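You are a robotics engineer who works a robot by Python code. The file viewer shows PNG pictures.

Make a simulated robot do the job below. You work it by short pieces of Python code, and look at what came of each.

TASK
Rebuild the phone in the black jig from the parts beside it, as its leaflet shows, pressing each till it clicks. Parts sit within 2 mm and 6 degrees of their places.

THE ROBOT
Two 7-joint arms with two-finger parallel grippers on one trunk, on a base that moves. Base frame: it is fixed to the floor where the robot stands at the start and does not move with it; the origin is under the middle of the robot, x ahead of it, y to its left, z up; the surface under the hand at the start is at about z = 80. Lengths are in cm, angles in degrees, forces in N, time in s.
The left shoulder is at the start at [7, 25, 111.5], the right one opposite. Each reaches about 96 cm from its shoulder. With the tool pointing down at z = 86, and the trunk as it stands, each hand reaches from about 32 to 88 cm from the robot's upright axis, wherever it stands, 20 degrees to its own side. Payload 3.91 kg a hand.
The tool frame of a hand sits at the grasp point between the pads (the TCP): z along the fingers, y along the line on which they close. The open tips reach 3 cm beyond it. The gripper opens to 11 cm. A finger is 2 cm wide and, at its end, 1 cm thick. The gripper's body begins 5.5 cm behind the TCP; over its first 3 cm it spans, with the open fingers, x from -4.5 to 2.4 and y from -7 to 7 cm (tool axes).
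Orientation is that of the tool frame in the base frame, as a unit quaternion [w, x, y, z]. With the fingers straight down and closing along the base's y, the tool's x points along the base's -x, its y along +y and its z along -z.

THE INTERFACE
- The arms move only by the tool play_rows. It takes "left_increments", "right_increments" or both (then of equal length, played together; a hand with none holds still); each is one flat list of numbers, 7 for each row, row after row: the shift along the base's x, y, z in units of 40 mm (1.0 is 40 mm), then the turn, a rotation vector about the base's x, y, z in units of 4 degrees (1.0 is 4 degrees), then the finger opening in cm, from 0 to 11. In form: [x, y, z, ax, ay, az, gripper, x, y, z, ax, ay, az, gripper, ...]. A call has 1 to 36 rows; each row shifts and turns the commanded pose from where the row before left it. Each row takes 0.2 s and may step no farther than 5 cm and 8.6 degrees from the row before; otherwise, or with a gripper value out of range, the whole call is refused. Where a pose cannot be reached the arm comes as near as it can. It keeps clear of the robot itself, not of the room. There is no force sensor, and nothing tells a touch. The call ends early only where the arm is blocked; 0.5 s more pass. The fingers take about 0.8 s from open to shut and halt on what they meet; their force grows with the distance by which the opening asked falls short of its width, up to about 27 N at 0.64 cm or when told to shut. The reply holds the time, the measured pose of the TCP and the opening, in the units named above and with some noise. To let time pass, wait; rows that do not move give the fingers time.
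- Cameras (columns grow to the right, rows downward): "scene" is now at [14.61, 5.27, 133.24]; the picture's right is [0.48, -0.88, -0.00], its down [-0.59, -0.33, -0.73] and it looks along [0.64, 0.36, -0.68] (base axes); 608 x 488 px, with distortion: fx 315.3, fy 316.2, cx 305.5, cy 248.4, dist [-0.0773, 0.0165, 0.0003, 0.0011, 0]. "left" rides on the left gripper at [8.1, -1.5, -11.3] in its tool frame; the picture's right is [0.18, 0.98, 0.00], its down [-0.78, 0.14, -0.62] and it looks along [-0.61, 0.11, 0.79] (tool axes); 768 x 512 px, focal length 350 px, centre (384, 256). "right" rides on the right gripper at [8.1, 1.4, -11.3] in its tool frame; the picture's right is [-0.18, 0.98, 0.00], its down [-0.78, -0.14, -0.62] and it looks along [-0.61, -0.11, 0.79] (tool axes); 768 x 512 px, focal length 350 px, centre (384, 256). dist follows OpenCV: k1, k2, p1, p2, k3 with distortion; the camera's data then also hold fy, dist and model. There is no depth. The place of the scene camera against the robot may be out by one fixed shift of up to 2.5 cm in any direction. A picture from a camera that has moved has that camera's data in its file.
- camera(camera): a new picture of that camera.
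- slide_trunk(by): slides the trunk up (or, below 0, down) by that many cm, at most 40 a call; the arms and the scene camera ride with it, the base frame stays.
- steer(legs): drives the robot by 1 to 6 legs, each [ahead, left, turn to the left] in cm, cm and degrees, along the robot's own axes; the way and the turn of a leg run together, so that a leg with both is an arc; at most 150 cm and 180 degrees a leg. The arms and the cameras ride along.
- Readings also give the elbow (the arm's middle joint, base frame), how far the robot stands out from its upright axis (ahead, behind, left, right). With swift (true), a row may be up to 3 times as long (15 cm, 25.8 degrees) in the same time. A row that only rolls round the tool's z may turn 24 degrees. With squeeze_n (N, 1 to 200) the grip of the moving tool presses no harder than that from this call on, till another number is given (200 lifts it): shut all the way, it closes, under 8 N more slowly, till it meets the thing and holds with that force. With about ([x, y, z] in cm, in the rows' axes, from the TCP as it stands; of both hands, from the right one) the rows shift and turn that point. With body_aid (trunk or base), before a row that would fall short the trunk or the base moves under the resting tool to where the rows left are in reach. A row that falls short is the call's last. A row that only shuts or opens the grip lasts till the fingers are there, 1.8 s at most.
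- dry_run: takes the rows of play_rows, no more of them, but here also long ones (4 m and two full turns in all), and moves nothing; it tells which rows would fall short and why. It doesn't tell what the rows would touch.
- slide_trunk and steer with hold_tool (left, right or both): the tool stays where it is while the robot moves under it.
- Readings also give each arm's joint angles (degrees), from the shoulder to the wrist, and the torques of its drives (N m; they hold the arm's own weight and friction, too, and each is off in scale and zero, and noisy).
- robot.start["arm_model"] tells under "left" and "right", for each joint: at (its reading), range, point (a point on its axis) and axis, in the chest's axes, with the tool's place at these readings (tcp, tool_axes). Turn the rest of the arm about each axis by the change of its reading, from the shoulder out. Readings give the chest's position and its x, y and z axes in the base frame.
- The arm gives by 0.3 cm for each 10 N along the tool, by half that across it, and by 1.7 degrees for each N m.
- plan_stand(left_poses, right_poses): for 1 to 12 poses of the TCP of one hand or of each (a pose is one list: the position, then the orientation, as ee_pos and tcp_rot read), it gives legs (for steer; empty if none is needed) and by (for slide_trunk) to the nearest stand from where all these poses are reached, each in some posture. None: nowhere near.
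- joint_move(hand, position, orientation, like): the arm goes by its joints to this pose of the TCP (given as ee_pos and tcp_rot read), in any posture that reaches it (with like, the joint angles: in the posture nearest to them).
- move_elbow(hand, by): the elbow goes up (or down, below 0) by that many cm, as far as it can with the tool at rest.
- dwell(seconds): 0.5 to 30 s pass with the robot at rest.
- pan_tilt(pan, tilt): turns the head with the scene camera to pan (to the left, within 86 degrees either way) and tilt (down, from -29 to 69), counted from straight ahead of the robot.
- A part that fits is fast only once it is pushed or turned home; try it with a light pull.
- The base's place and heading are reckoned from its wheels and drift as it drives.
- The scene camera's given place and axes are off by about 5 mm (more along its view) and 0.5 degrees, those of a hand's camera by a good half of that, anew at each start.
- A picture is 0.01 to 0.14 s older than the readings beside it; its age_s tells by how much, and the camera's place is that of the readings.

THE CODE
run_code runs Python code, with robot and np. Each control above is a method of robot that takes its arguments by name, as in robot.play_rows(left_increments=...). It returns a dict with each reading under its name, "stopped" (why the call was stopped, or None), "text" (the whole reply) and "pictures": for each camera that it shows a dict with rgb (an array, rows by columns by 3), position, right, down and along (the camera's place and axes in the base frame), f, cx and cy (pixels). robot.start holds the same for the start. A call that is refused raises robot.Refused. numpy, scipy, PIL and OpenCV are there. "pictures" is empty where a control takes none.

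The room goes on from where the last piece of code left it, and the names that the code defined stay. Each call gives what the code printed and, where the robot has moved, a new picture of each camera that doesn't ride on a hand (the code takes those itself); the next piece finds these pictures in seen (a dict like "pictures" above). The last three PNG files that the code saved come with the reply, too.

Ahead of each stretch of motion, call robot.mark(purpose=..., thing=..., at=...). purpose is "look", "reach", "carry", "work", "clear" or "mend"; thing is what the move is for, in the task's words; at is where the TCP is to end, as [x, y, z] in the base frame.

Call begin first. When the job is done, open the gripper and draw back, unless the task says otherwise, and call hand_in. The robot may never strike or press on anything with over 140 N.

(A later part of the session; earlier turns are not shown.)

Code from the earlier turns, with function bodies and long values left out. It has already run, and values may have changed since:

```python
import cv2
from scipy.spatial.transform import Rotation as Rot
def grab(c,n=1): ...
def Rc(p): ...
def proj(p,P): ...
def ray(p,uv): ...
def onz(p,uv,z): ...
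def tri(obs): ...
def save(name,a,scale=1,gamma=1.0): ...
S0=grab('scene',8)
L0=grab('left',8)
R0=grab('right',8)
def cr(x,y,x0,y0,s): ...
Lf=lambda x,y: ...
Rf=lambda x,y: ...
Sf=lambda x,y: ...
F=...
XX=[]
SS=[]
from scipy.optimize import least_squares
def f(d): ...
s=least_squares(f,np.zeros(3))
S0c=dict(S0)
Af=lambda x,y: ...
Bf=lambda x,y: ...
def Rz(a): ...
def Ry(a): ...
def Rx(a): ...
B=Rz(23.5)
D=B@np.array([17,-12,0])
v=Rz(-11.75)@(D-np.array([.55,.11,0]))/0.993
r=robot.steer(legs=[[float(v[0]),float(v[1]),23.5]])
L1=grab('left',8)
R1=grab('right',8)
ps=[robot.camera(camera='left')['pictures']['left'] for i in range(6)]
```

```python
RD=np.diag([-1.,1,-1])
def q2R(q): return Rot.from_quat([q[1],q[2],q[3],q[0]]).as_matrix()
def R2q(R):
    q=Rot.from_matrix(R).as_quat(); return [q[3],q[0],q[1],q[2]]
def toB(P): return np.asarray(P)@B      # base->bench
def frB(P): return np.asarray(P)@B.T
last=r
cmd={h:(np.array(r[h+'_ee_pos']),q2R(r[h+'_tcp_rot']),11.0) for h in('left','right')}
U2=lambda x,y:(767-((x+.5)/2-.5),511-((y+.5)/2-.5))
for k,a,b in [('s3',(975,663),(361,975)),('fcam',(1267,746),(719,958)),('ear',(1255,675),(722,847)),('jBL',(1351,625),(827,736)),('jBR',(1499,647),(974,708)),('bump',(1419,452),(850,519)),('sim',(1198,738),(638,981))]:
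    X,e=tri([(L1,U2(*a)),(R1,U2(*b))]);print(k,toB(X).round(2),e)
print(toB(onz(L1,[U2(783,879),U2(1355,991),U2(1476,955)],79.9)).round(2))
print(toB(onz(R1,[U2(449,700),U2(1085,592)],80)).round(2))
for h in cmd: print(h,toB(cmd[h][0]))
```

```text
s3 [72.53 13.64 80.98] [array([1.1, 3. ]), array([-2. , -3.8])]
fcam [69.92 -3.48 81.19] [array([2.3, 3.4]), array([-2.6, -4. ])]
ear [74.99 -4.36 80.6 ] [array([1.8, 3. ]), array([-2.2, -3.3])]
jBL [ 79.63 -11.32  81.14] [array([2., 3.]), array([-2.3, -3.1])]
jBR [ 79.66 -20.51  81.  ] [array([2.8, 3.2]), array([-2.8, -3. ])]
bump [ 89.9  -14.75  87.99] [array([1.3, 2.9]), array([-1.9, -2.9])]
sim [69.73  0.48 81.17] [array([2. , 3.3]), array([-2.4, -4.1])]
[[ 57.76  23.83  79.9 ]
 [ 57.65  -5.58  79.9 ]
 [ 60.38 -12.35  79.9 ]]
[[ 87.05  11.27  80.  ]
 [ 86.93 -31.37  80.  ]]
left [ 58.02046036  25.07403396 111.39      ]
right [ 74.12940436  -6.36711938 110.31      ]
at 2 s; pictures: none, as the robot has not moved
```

```python
from scipy.spatial.transform import Slerp
CAML=np.array([8.1,-1.5,-11.3])
def path(start,wps,v=3.5,w=7.0,nmin=2,n=None,blend=0.0):
    """start,wps: (pos,R,grip) in base frame. Returns list of poses, eased."""
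    pts=[start]+list(wps)
    seg=[max(np.linalg.norm(b[0]-a[0])/v,np.degrees(Rot.from_matrix(b[1]@a[1].T).magnitude())/w,1e-3) for a,b in zip(pts,pts[1:])]
    T=np.r_[0,np.cumsum(seg)]
    if n is None: n=max(nmin,int(np.ceil(T[-1]+ (1.5 if T[-1]>2 else 0))))
    wts=np.ones(n)
    if n>=4: wts[0]=wts[-1]=0.4; wts[1]=wts[-2]=0.85
    u=np.cumsum(wts)/wts.sum()*T[-1]; u[-1]=T[-1]
    sl=Slerp(T,Rot.from_matrix([p[1] for p in pts]))
    out=[]
    for t in u:
        out.append((np.array([np.interp(t,T,[p[0][i] for p in pts]) for i in range(3)]),sl(min(t,T[-1])).as_matrix(),float(np.interp(t,T,[p[2] for p in pts]))))
    return out
def rows(start,poses):
    o=[];a=start
    for b in poses:
        o+=list((b[0]-a[0])/4)+list(np.degrees(Rot.from_matrix(b[1]@a[1].T).as_rotvec())/4)+[b[2]]; a=b
    return [float(x) for x in o]
LOG=[]
def play(left=None,right=None,dry=False,**kw):
    global last
    a={}
    if left: a['left_increments']=rows(cmd['left'],left)
    if right: a['right_increments']=rows(cmd['right'],right)
    if dry: 
        r=robot.dry_run(**a); print(r['text']); return r
    r=robot.play_rows(**a,**kw); last=r
    if left: cmd['left']=left[-1]
    if right: cmd['right']=right[-1]
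    LOG.append((dict(cmd),{k:v for k,v in r.items() if k!='pictures'}))
    if r['stopped']: print('STOPPED',r['stopped'])
    return r
def stat(h='left',r=None):
    r=r or last
    p=np.array(r[h+'_ee_pos']);R=q2R(r[h+'_tcp_rot'])
    print(h,'t',r['time'],'pos',toB(p).round(2),'err',toB(p-cmd[h][0]).round(2),'rot err',toB(np.degrees(Rot.from_matrix(R@cmd[h][1].T).as_rotvec())).round(2),'w',r[h+'_width'],'q',r[h+'_joint angles'],'tq',r[h+'_joint torques'])
def PB(pos,Rb,g): return (frB(np.array(pos,float)),B@Rb,float(g))
up=np.array([.5,0,.866]);nn=np.array([-.866,0,.5])
def leafpose(s,lat,d=17.3,g=11):
    Rb=Ry(-60)@RD@Rz(10.3)
    c=np.array([87,lat,80])+up*s+nn*d
    return PB(c-Rb@CAML,Rb,g)
A=leafpose(18.0,-15);Bp=leafpose(9.5,-9)
print(toB(A[0]),toB(Bp[0]))
pl=path(cmd['left'],[A],v=4,w=7)
pr=path(cmd['right'],[PB([58,-45,108],RD,11)],n=len(pl)-3); pr+= [pr[-1]]*3
print(len(pl))
play(pl,pr,dry=True)
play(pl+path(A,[Bp]),dry=True);
```

```text
[ 94.92312313 -14.97247039 105.72203333] [90.67312313 -8.97247039 98.36103333]
16
every row is in reach
left hand would fall short: row 9, 10, 11, 12, 13, 14, 15, 16 (row 9: the arm would meet the other arm; short by 1.3 cm and 1.0 degrees; the last pose is in reach with the trunk moved by 5.0 cm; with body_aid the robot looks for a place from which the rows are in reach)
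at 2 s; pictures: scene
```

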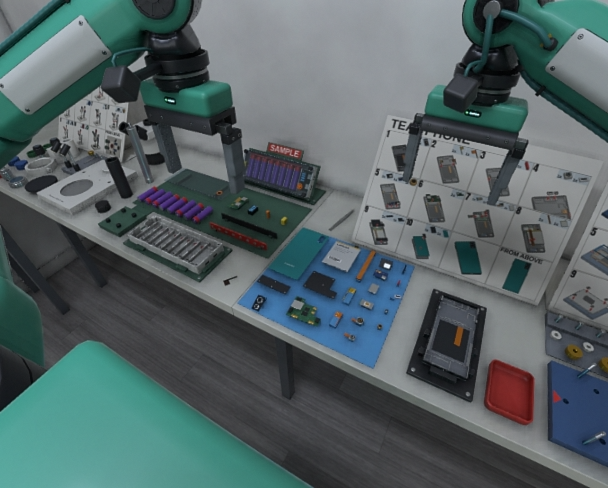

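```python
A=leafpose(18.0,-15,g=9)
pl=path(cmd['left'],[A],v=4,w=7)
pr=path(cmd['right'],[PB([58,-45,108],RD,11)],n=len(pl)-3); pr+= [pr[-1]]*3
robot.mark(purpose='look',thing='the leaflet',at=A[0].tolist())
play(pl,pr); stat('left');stat('right')
V={}
def shot(name,n=12,h='left'):
    p=grab(h,n); p['cmd']=cmd[h]; p['read']={k:v for k,v in last.items() if k not in('pictures','text')}; V[name]=p; return p
p=shot('A')
print(p['position'],p['along'])
save('a.png',p['rgb'][::-1,::-1],2,0.9)
```

```text
left t 6.4 pos [ 94.83 -15.54 105.83] err [-0.1  -0.57  0.11] rot err [-0.27 -0.   -0.09] w 9.03 q [93.5, 11.8, -88.3, 81.3, 35.1, -74.4, 67.3] tq [28.5, -0.82, 10.28, -0.6, -0.95, -0.03, 0.02]
right t 6.4 pos [ 57.87 -45.31 108.23] err [-0.13 -0.31  0.23] rot err [ 0.    0.   -0.07] w 10.99 q [104.1, 70.5, -76.9, 126.4, -70.0, 107.8, -120.8] tq [10.45, -2.84, 7.73, -2.89, -0.13, -0.08, -0.07]
[ 80.52  18.1  104.51] [0.9084 0.3953 0.1367]
at 6 s; pictures: scene, a.png
```

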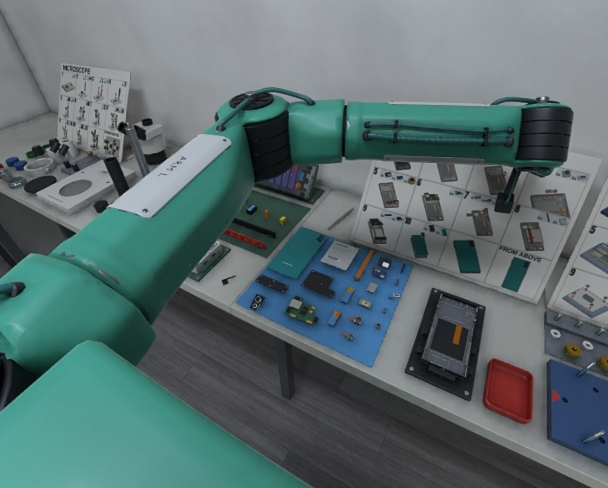

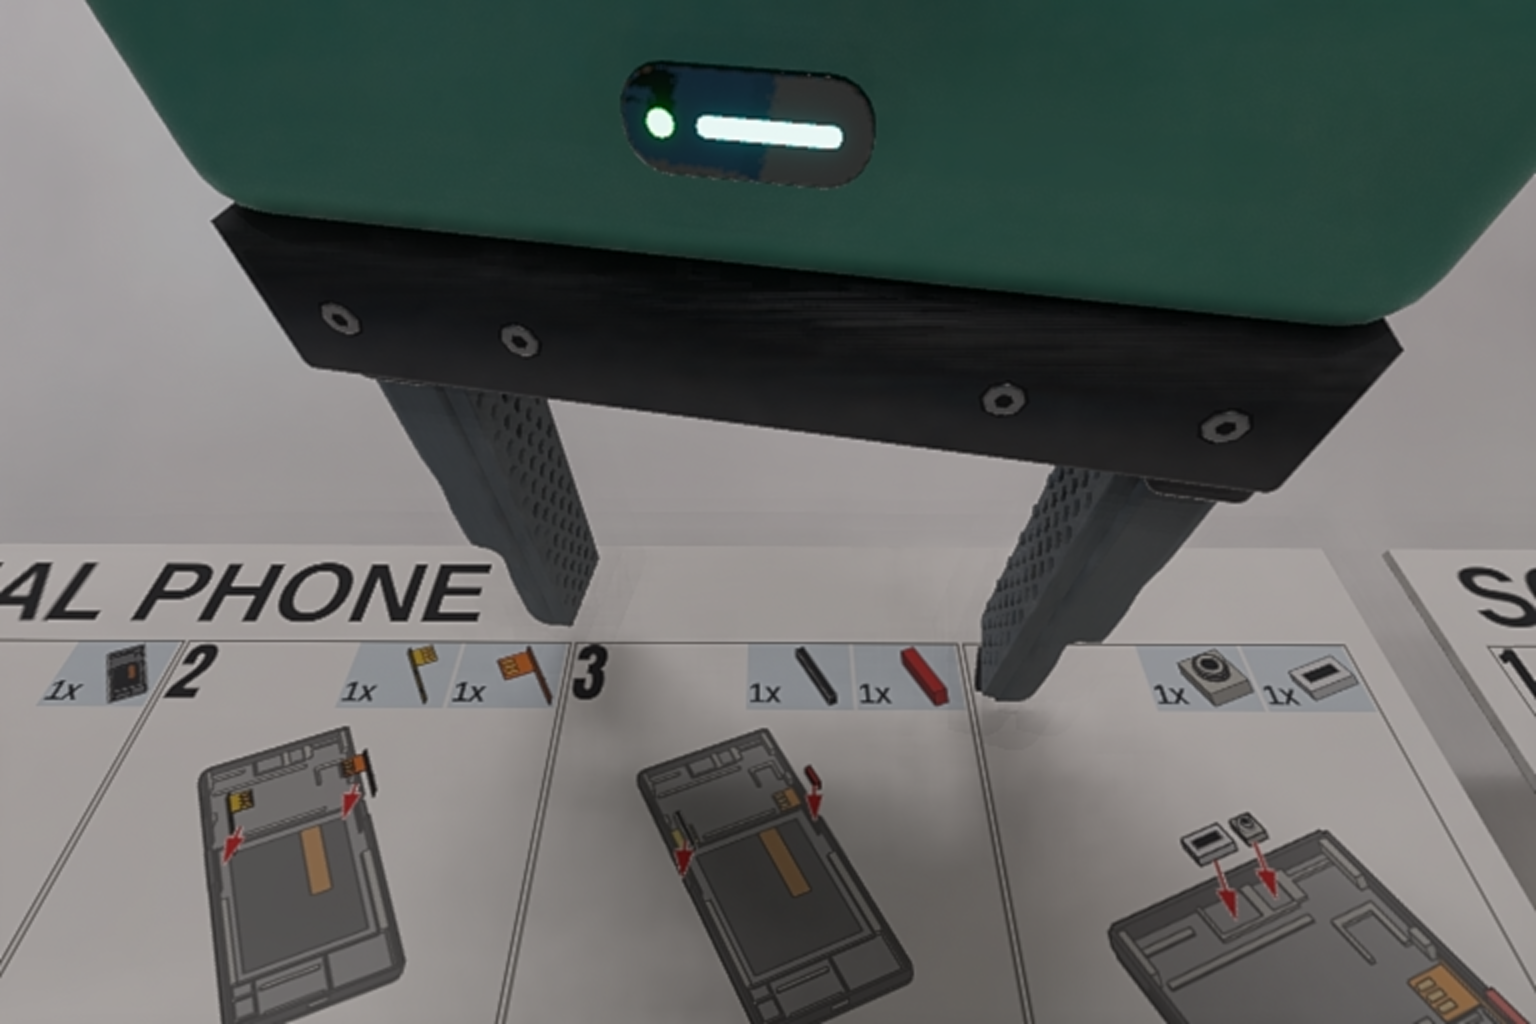

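```python
def rect(p,o,ex,ey,W,H,ppc,interp=cv2.INTER_LANCZOS4):
    """o: top-left in bench; ex,ey unit dirs in bench"""
    i,j=np.meshgrid(np.arange(int(W*ppc)),np.arange(int(H*ppc)))
    P=np.asarray(o,float)+i[...,None]/ppc*np.asarray(ex)+j[...,None]/ppc*np.asarray(ey)
    uv=proj(p,frB(P)).astype(np.float32)
    return cv2.remap(p['rgb'].astype(np.float32),uv[...,0],uv[...,1],interp)
def leaf(p,lat0,s1,W,H,ppc): return rect(p,np.array([87,lat0,80])+up*s1,[0,-1,0],-up,W,H,ppc)
def stretch(a,lo=0.5,hi=99.7):
    l,h=np.percentile(a,[lo,hi]); return (a-l)/(h-l)*255
p=shot('A',30)
print(last['text'])
save('a.png',stretch(leaf(p,-0.5,27.5,10.5,9,130)),1,0.8)
save('b.png',stretch(leaf(p,-10.8,27.5,10.5,9,130)),1,0.8)
save('c.png',stretch(leaf(p,-21,27.5,10.5,9,130)),1,0.8)
```

```text
time: 6.4
left_ee_pos: [93.16, 23.56, 105.83]
left_tcp_rot: [0.479, -0.1, 0.86, 0.143]
left_width: 9.03
left_joint angles: [93.5, 11.8, -88.3, 81.3, 35.1, -74.4, 67.3]
left_joint torques: [28.5, -0.82, 10.28, -0.6, -0.95, -0.03, 0.02]
left_elbow: [50.65, 42.76, 113.62]
right_ee_pos: [71.14, -18.48, 108.23]
right_tcp_rot: [0.0, -0.203, 0.979, 0.0]
right_width: 10.99
right_joint angles: [104.1, 70.5, -76.9, 126.4, -70.0, 107.8, -120.8]
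right_joint torques: [10.45, -2.84, 7.73, -2.89, -0.13, -0.08, -0.07]
right_elbow: [63.96, -52.81, 115.67]
left joints allow a turn about the tool's z of: [270.0, -160.0]
right joints allow a turn about the tool's z of: [290.0, -50.0]
trunk travel left (down, up): [-55.0, 39.0]
robot x, y, heading: [20.15, -4.31, 22.8]
stands out: [81.6, 29.0, 37.9, 69.7]
chest position: [20.57, -4.09, 111.3]
chest axes: [[0.9214, 0.3886, -0.0038], [-0.3886, 0.9214, 0.0012], [0.004, 0.0004, 1.0]]
head pan, tilt: [28.9, 42.5]
at 6 s; pictures: a.png, b.png, c.png
```

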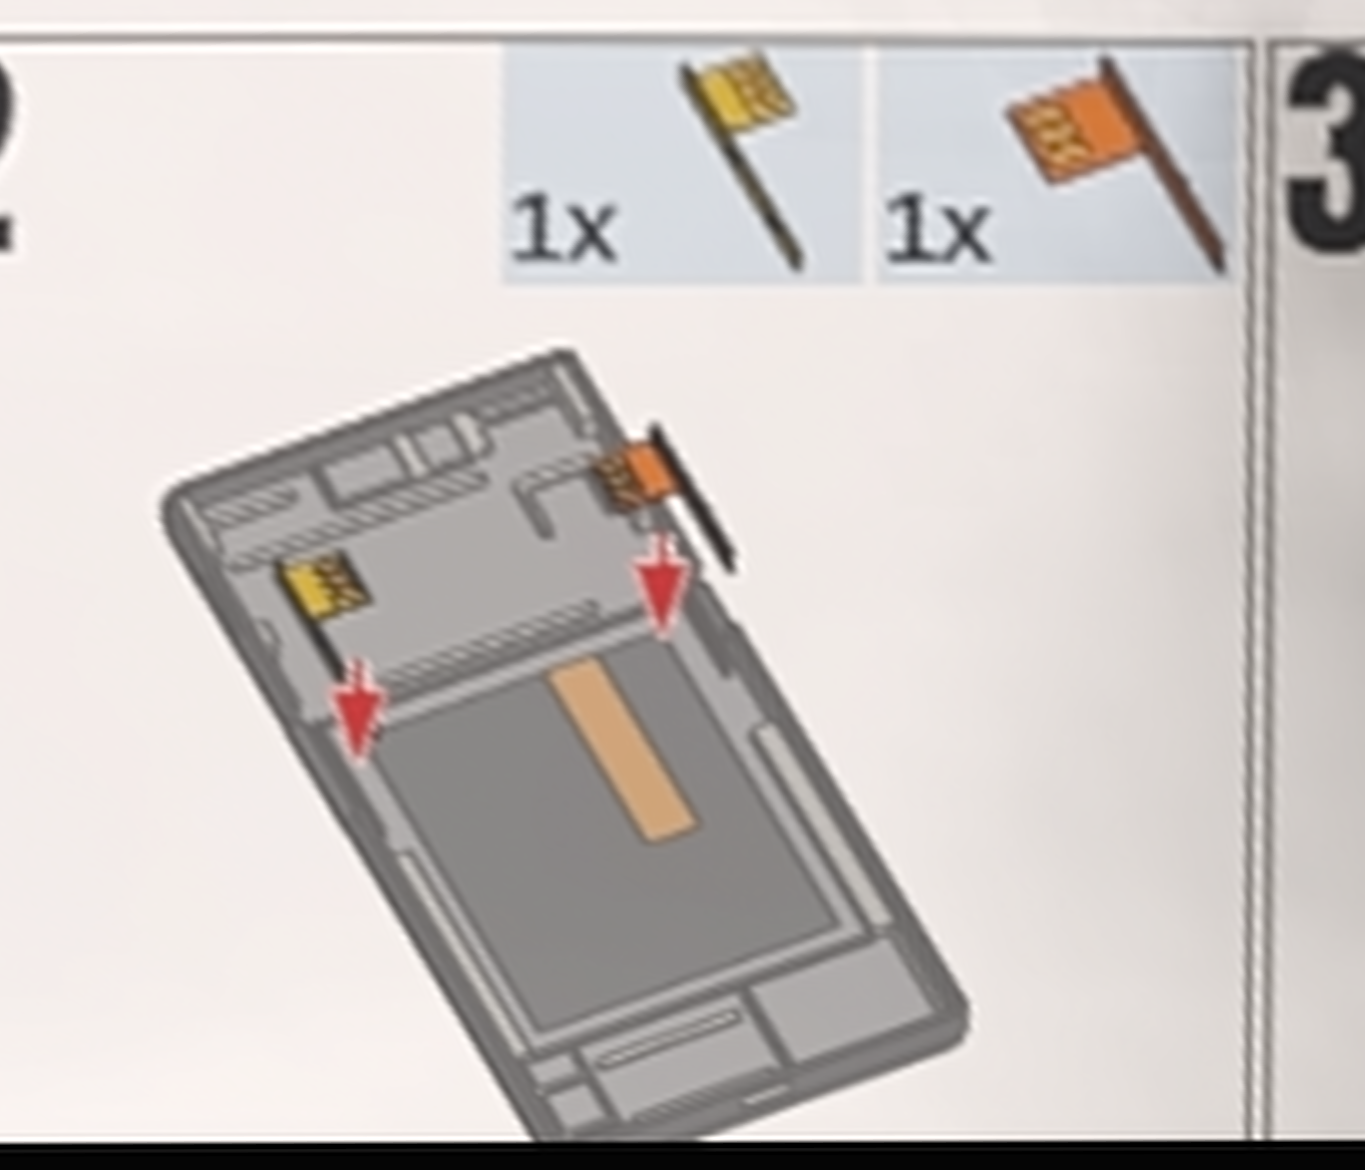

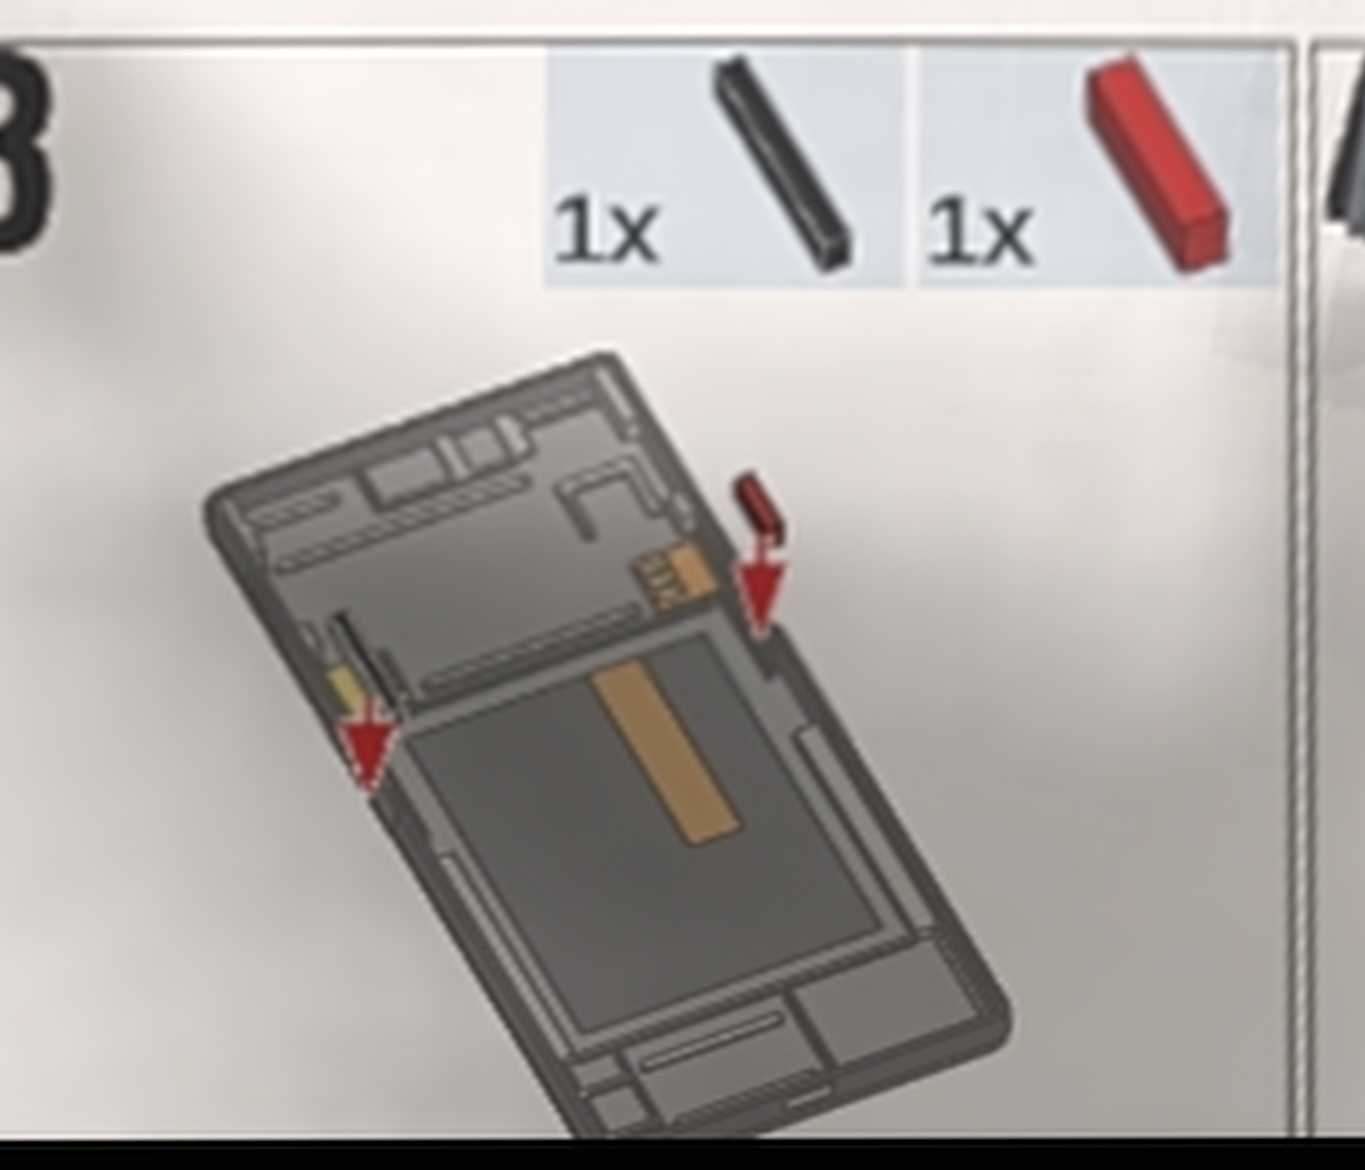

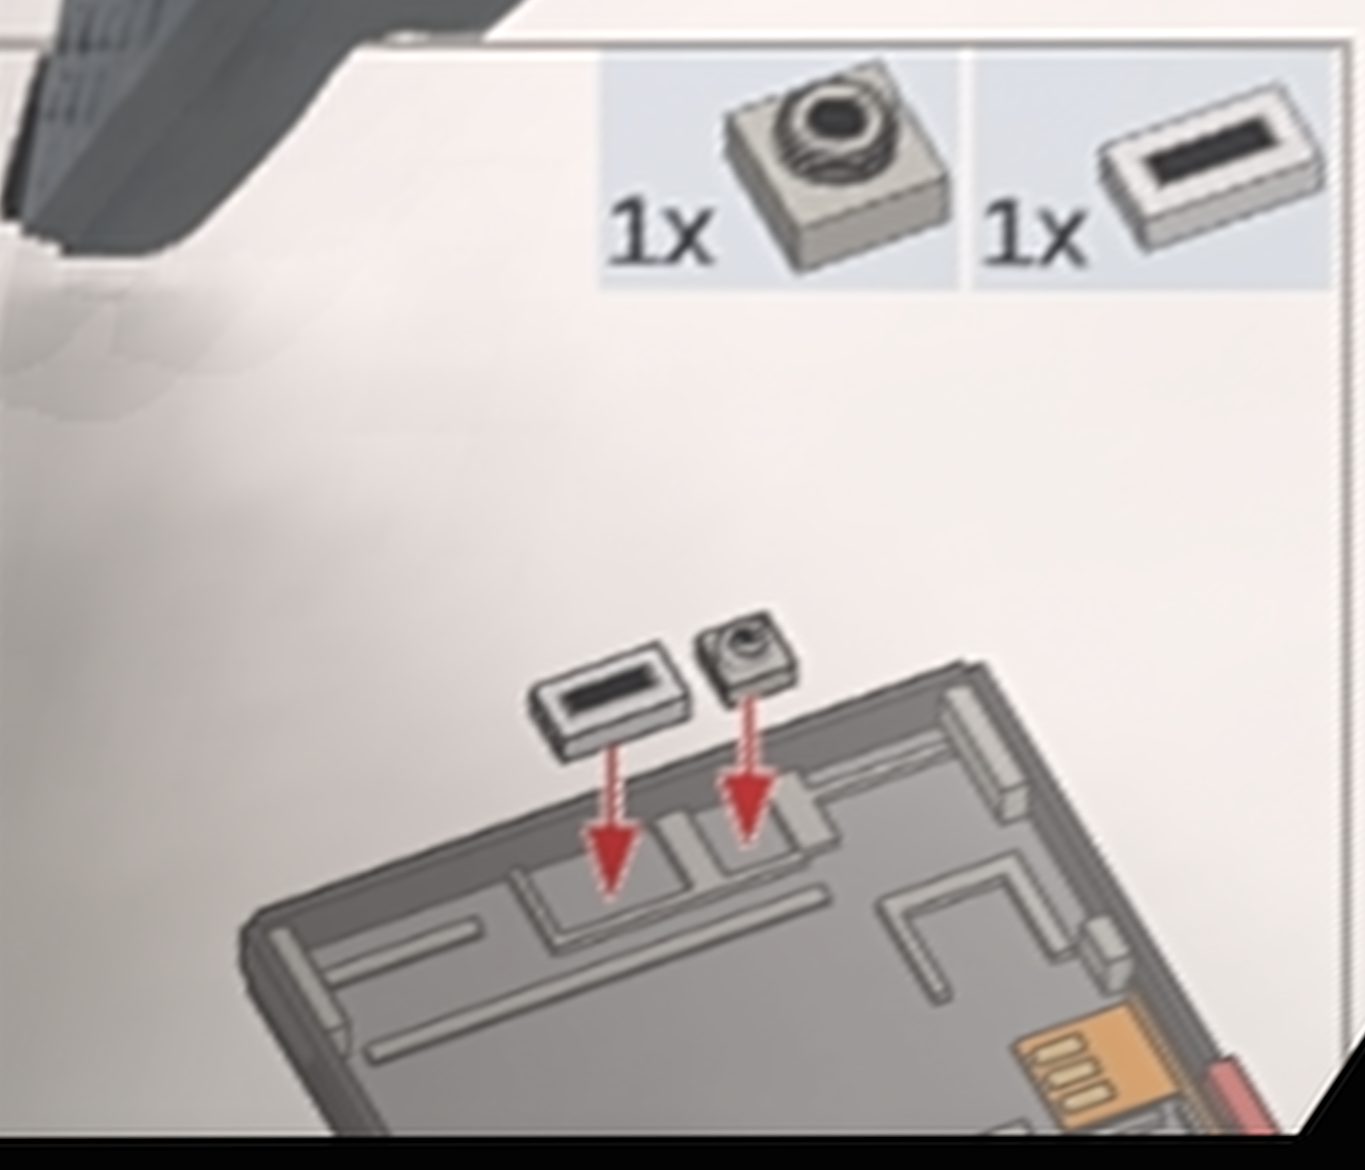

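```python
Bp=leafpose(9.0,-10.2,d=18.8,g=6.5)
robot.mark(purpose='look',thing='the leaflet',at=Bp[0].tolist())
play(path(cmd['left'],[Bp])); stat()
p=shot('B',30)
save('a.png',p['rgb'][::-1,::-1],2,0.9)
save('b.png',stretch(leaf(p,10.5,19.3,10.8,9,130)),1,0.8)
save('c.png',stretch(leaf(p,0,19.3,10.8,9,130)),1,0.8)
```

```text
left t 7.8 pos [ 89.32 -10.54  98.72] err [ 0.2  -0.37  0.04] rot err [ 0.07 -0.09 -0.02] w 6.5 q [88.5, 21.2, -92.4, 97.5, 28.2, -77.3, 75.6] tq [26.51, -0.66, 10.71, 0.19, -0.93, -0.25, 0.04]
at 8 s; pictures: scene, a.png, b.png, c.png
```

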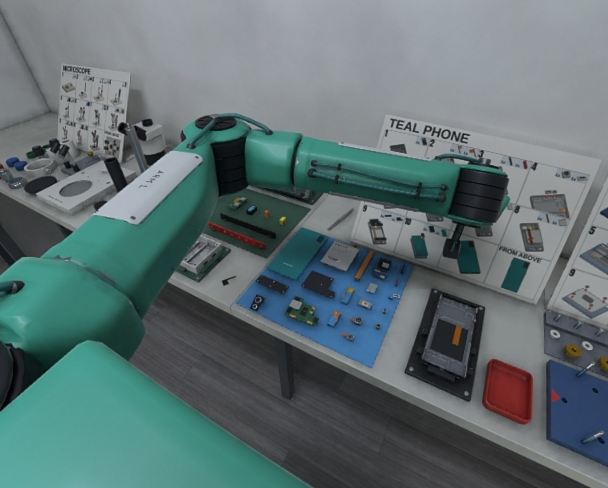

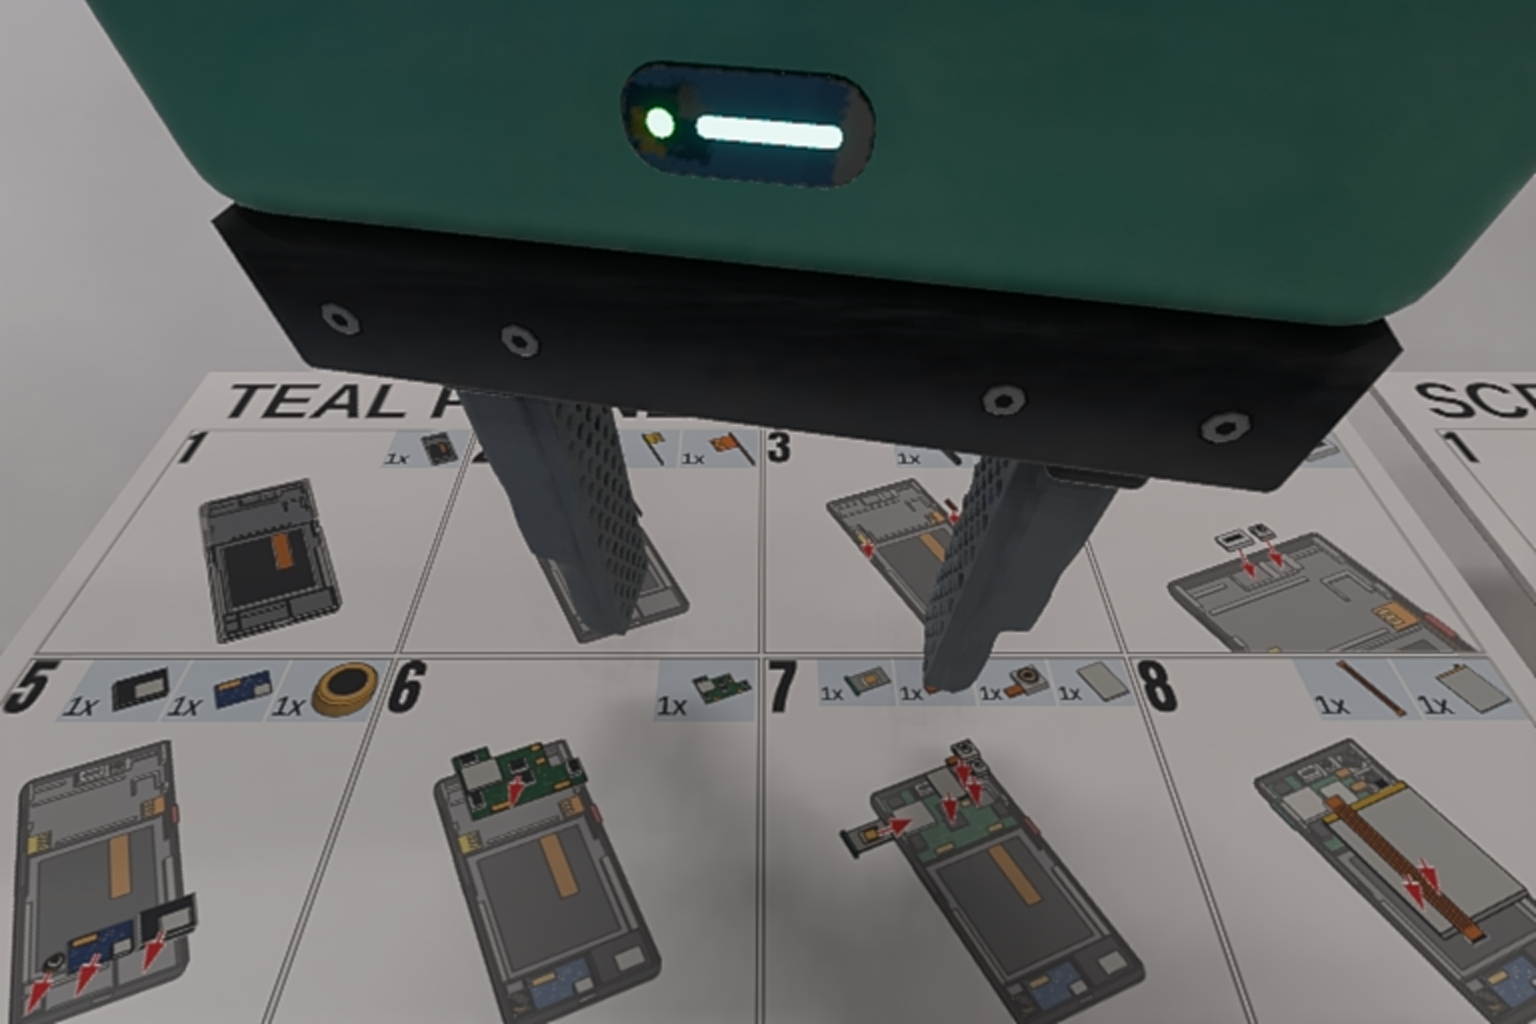

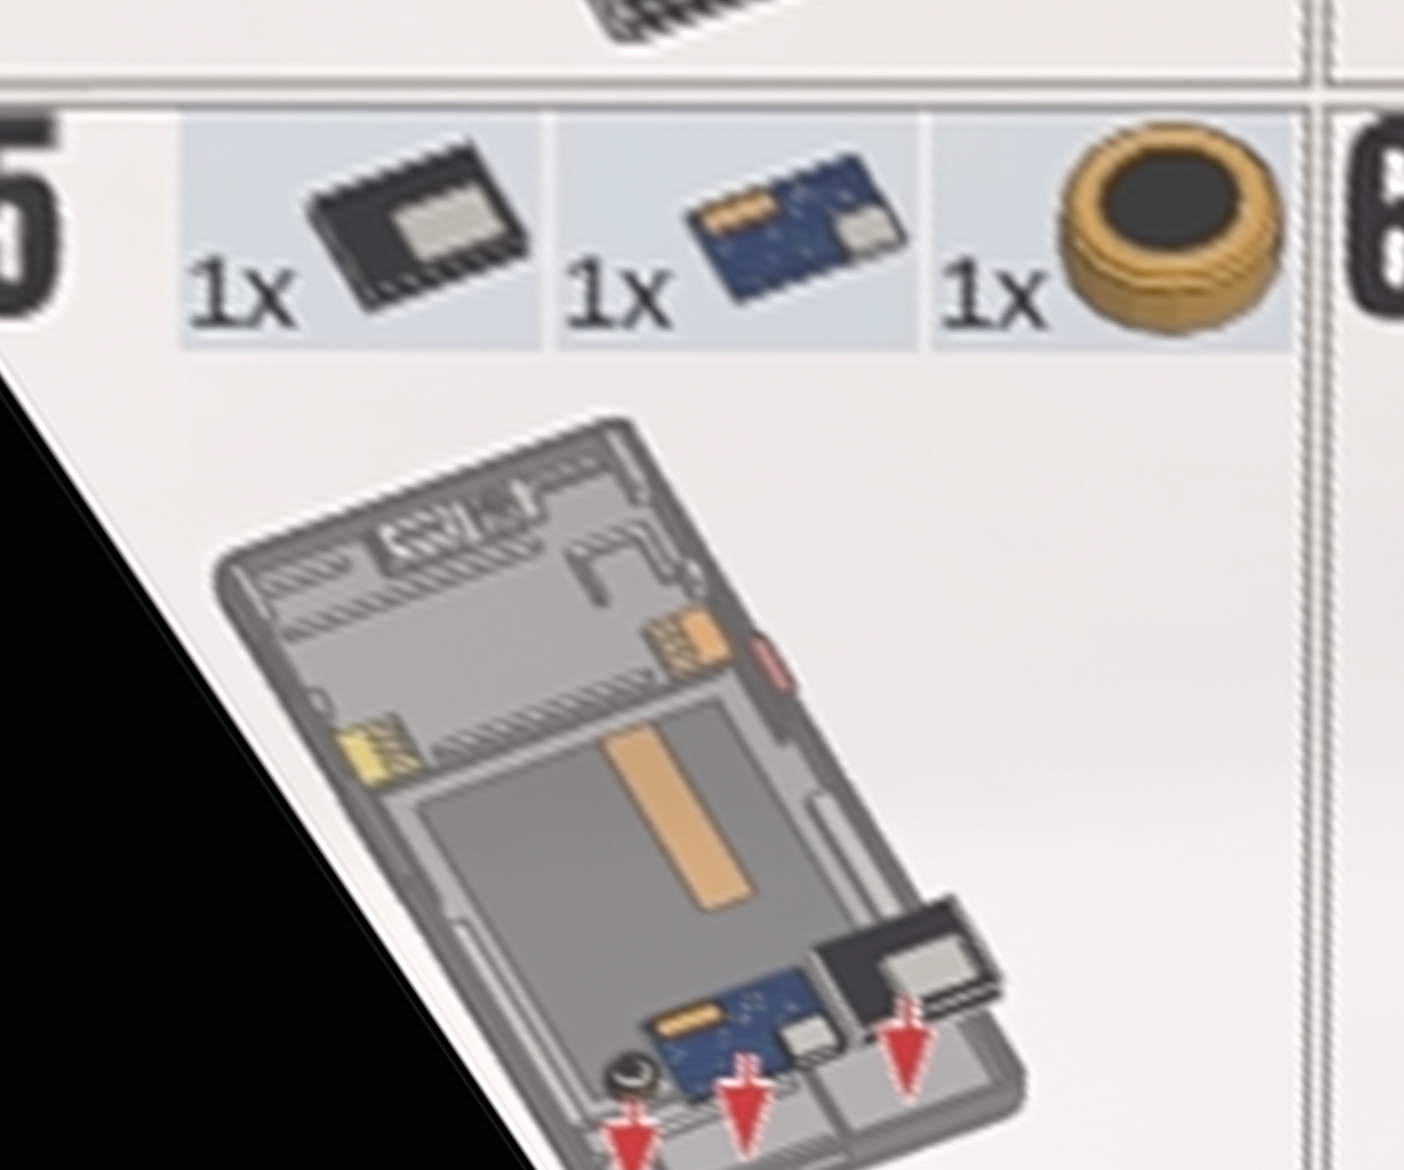

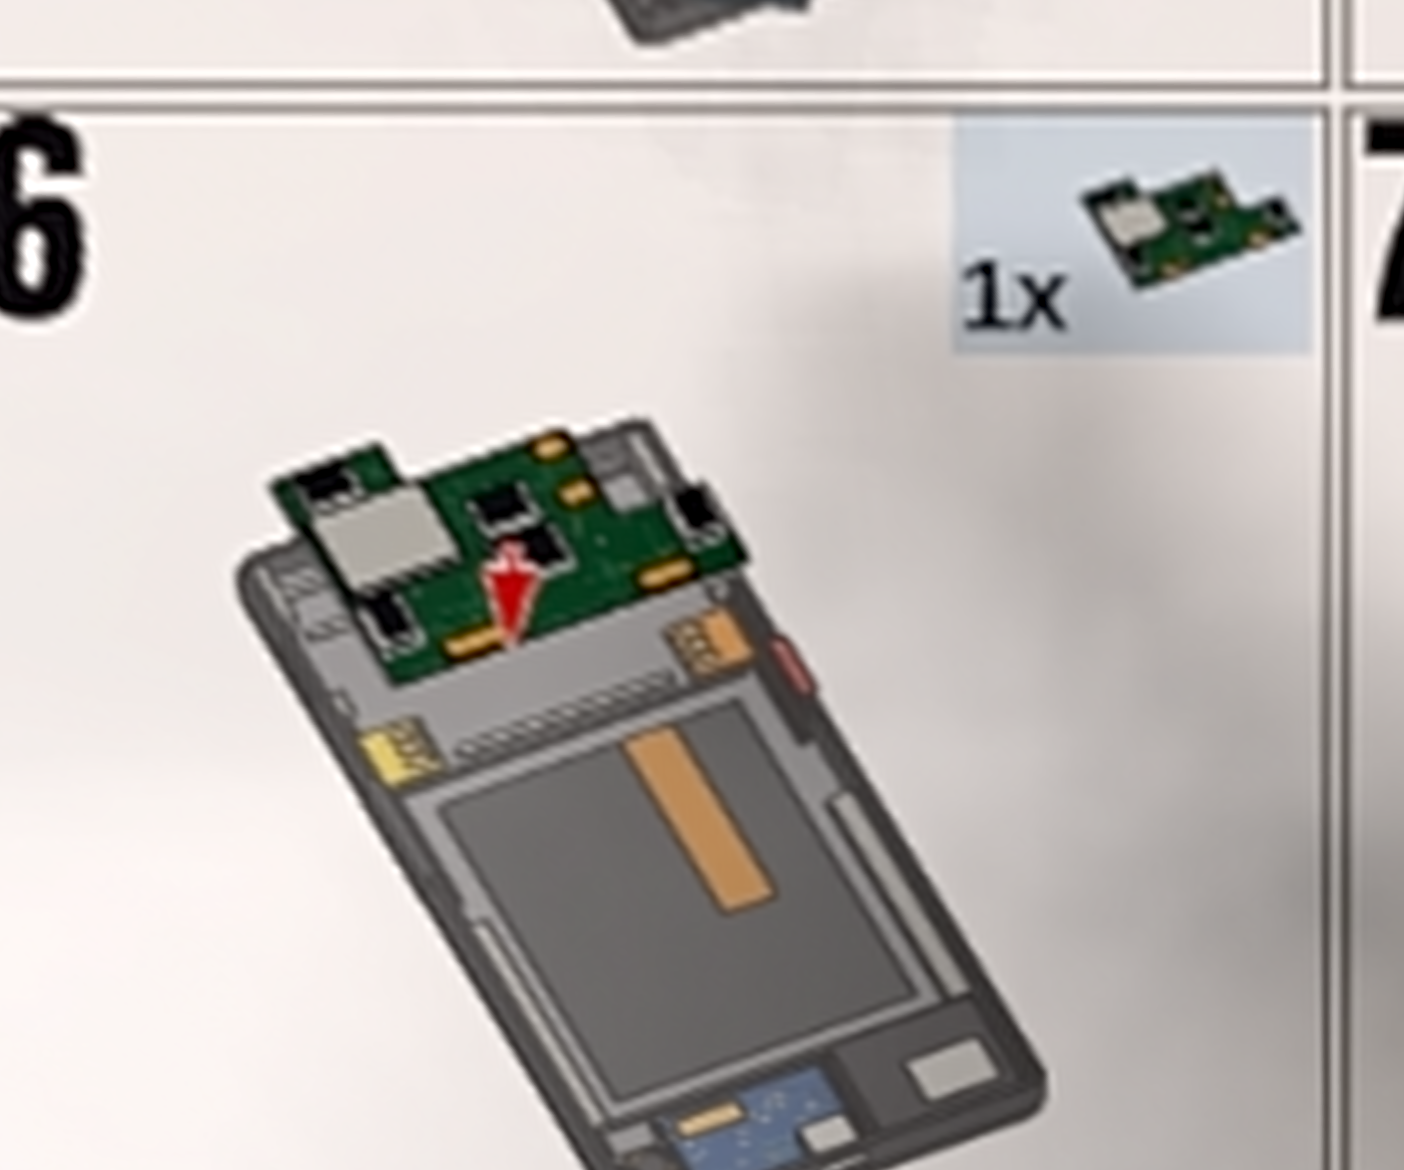

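```python
save('a.png',stretch(leaf(p,-10.3,19.3,10.8,9,130)),1,0.8)
save('b.png',stretch(leaf(p,-20.6,19.3,10.8,9,130)),1,0.8)
```

```text
at 8 s; pictures: a.png, b.png
```

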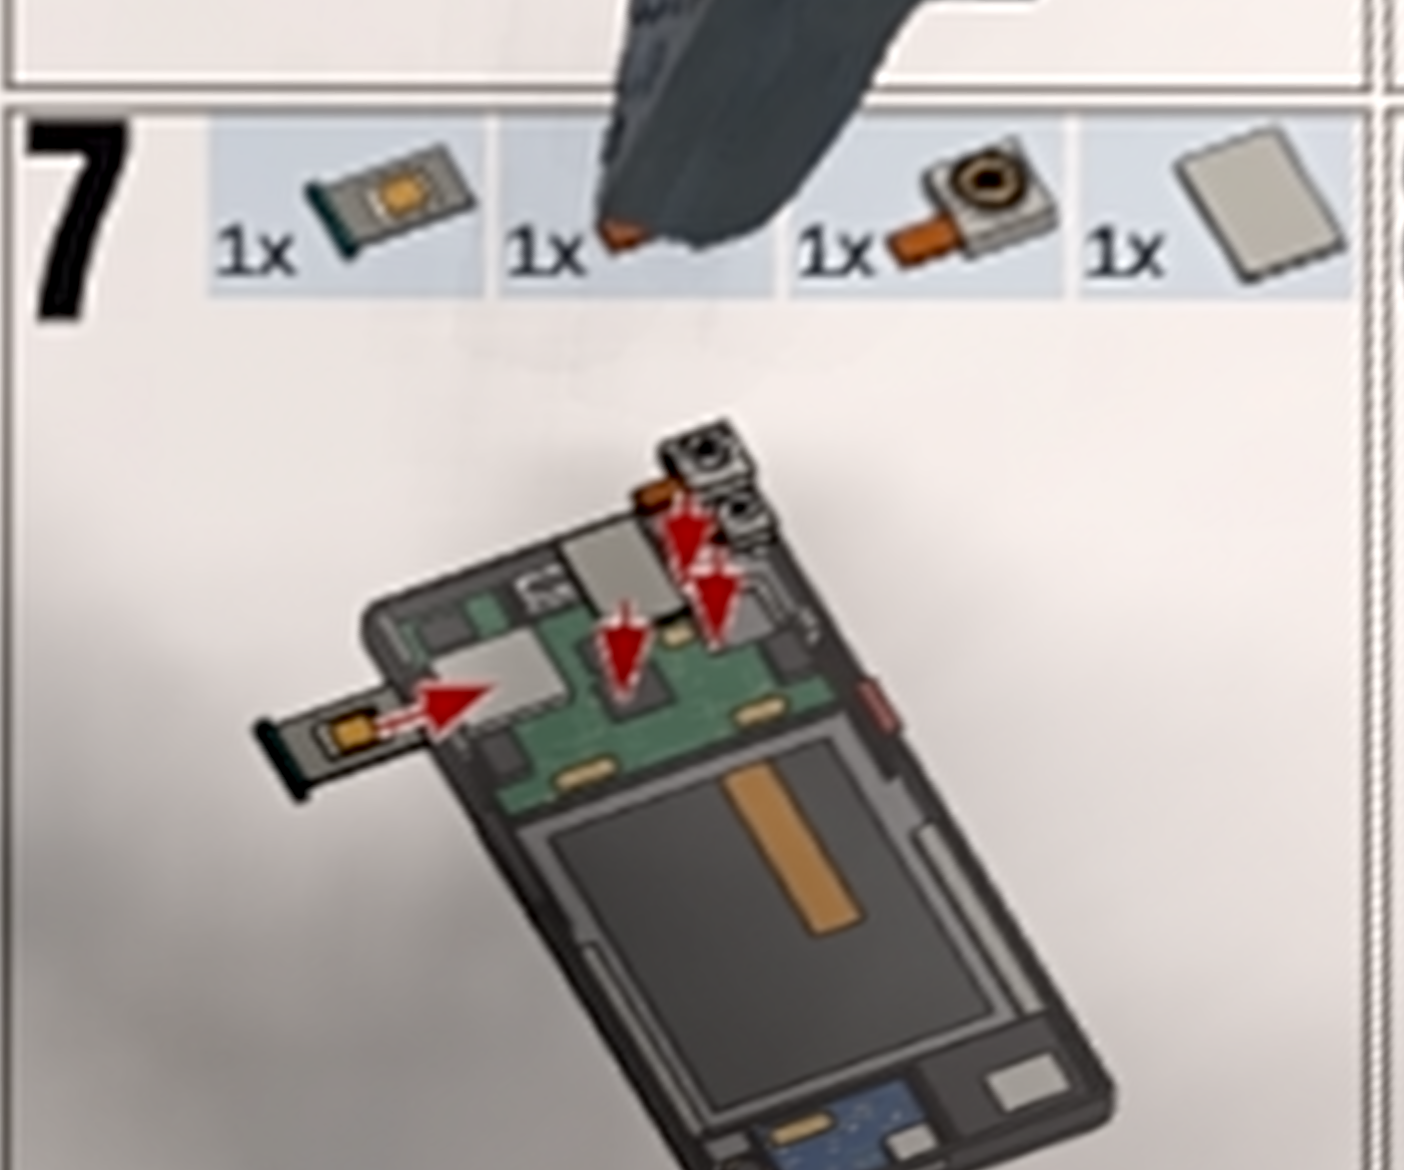

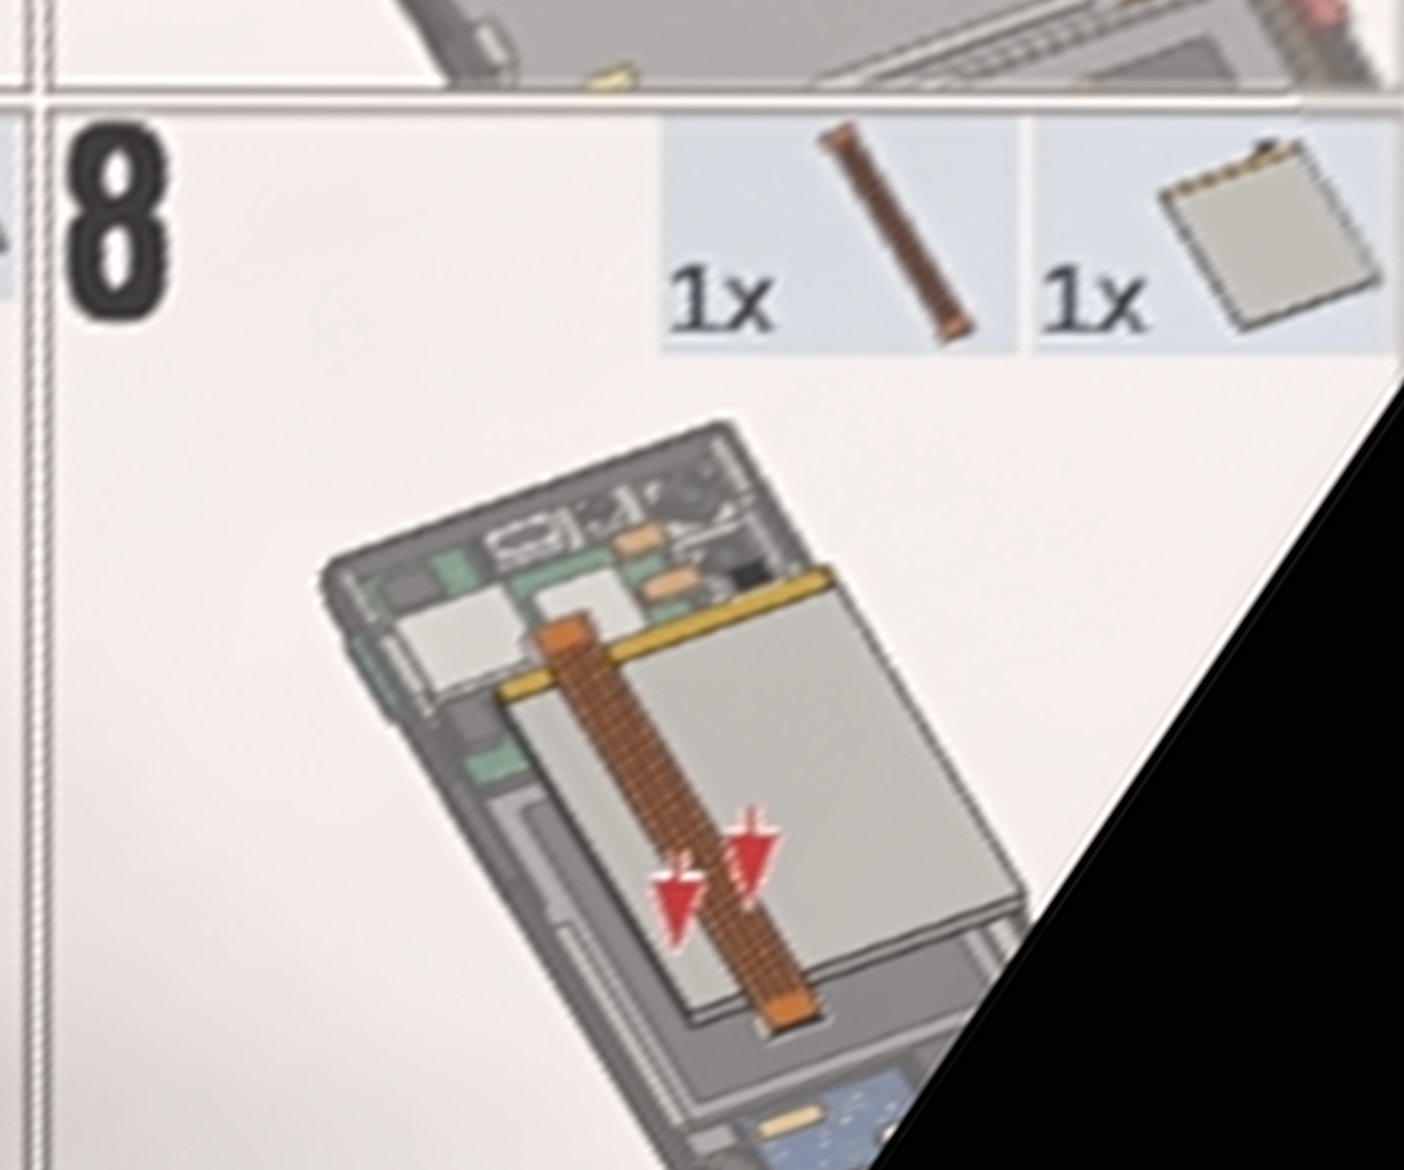

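```python
Cp=leafpose(1.2,-4,d=17.3,g=4.0)
robot.mark(purpose='look',thing='the leaflet',at=Cp[0].tolist())
play(path(cmd['left'],[Cp])); stat()
p=shot('C',30)
save('a.png',p['rgb'][::-1,::-1],2,0.9)
save('b.png',stretch(leaf(p,10.5,10.9,10.8,9.3,130)),1,0.7)
save('c.png',stretch(leaf(p,0,10.9,21,9.3,90)),1,0.8)
```

```text
left t 9.8 pos [86.86 -4.36 91.41] err [ 0.33 -0.38  0.24] rot err [-0.08 -0.06  0.02] w 3.99 q [83.1, 30.0, -96.9, 105.1, 20.1, -74.2, 80.6] tq [24.34, -0.66, 10.54, 1.12, -0.92, -0.21, 0.02]
at 10 s; pictures: scene, a.png, b.png, c.png
```

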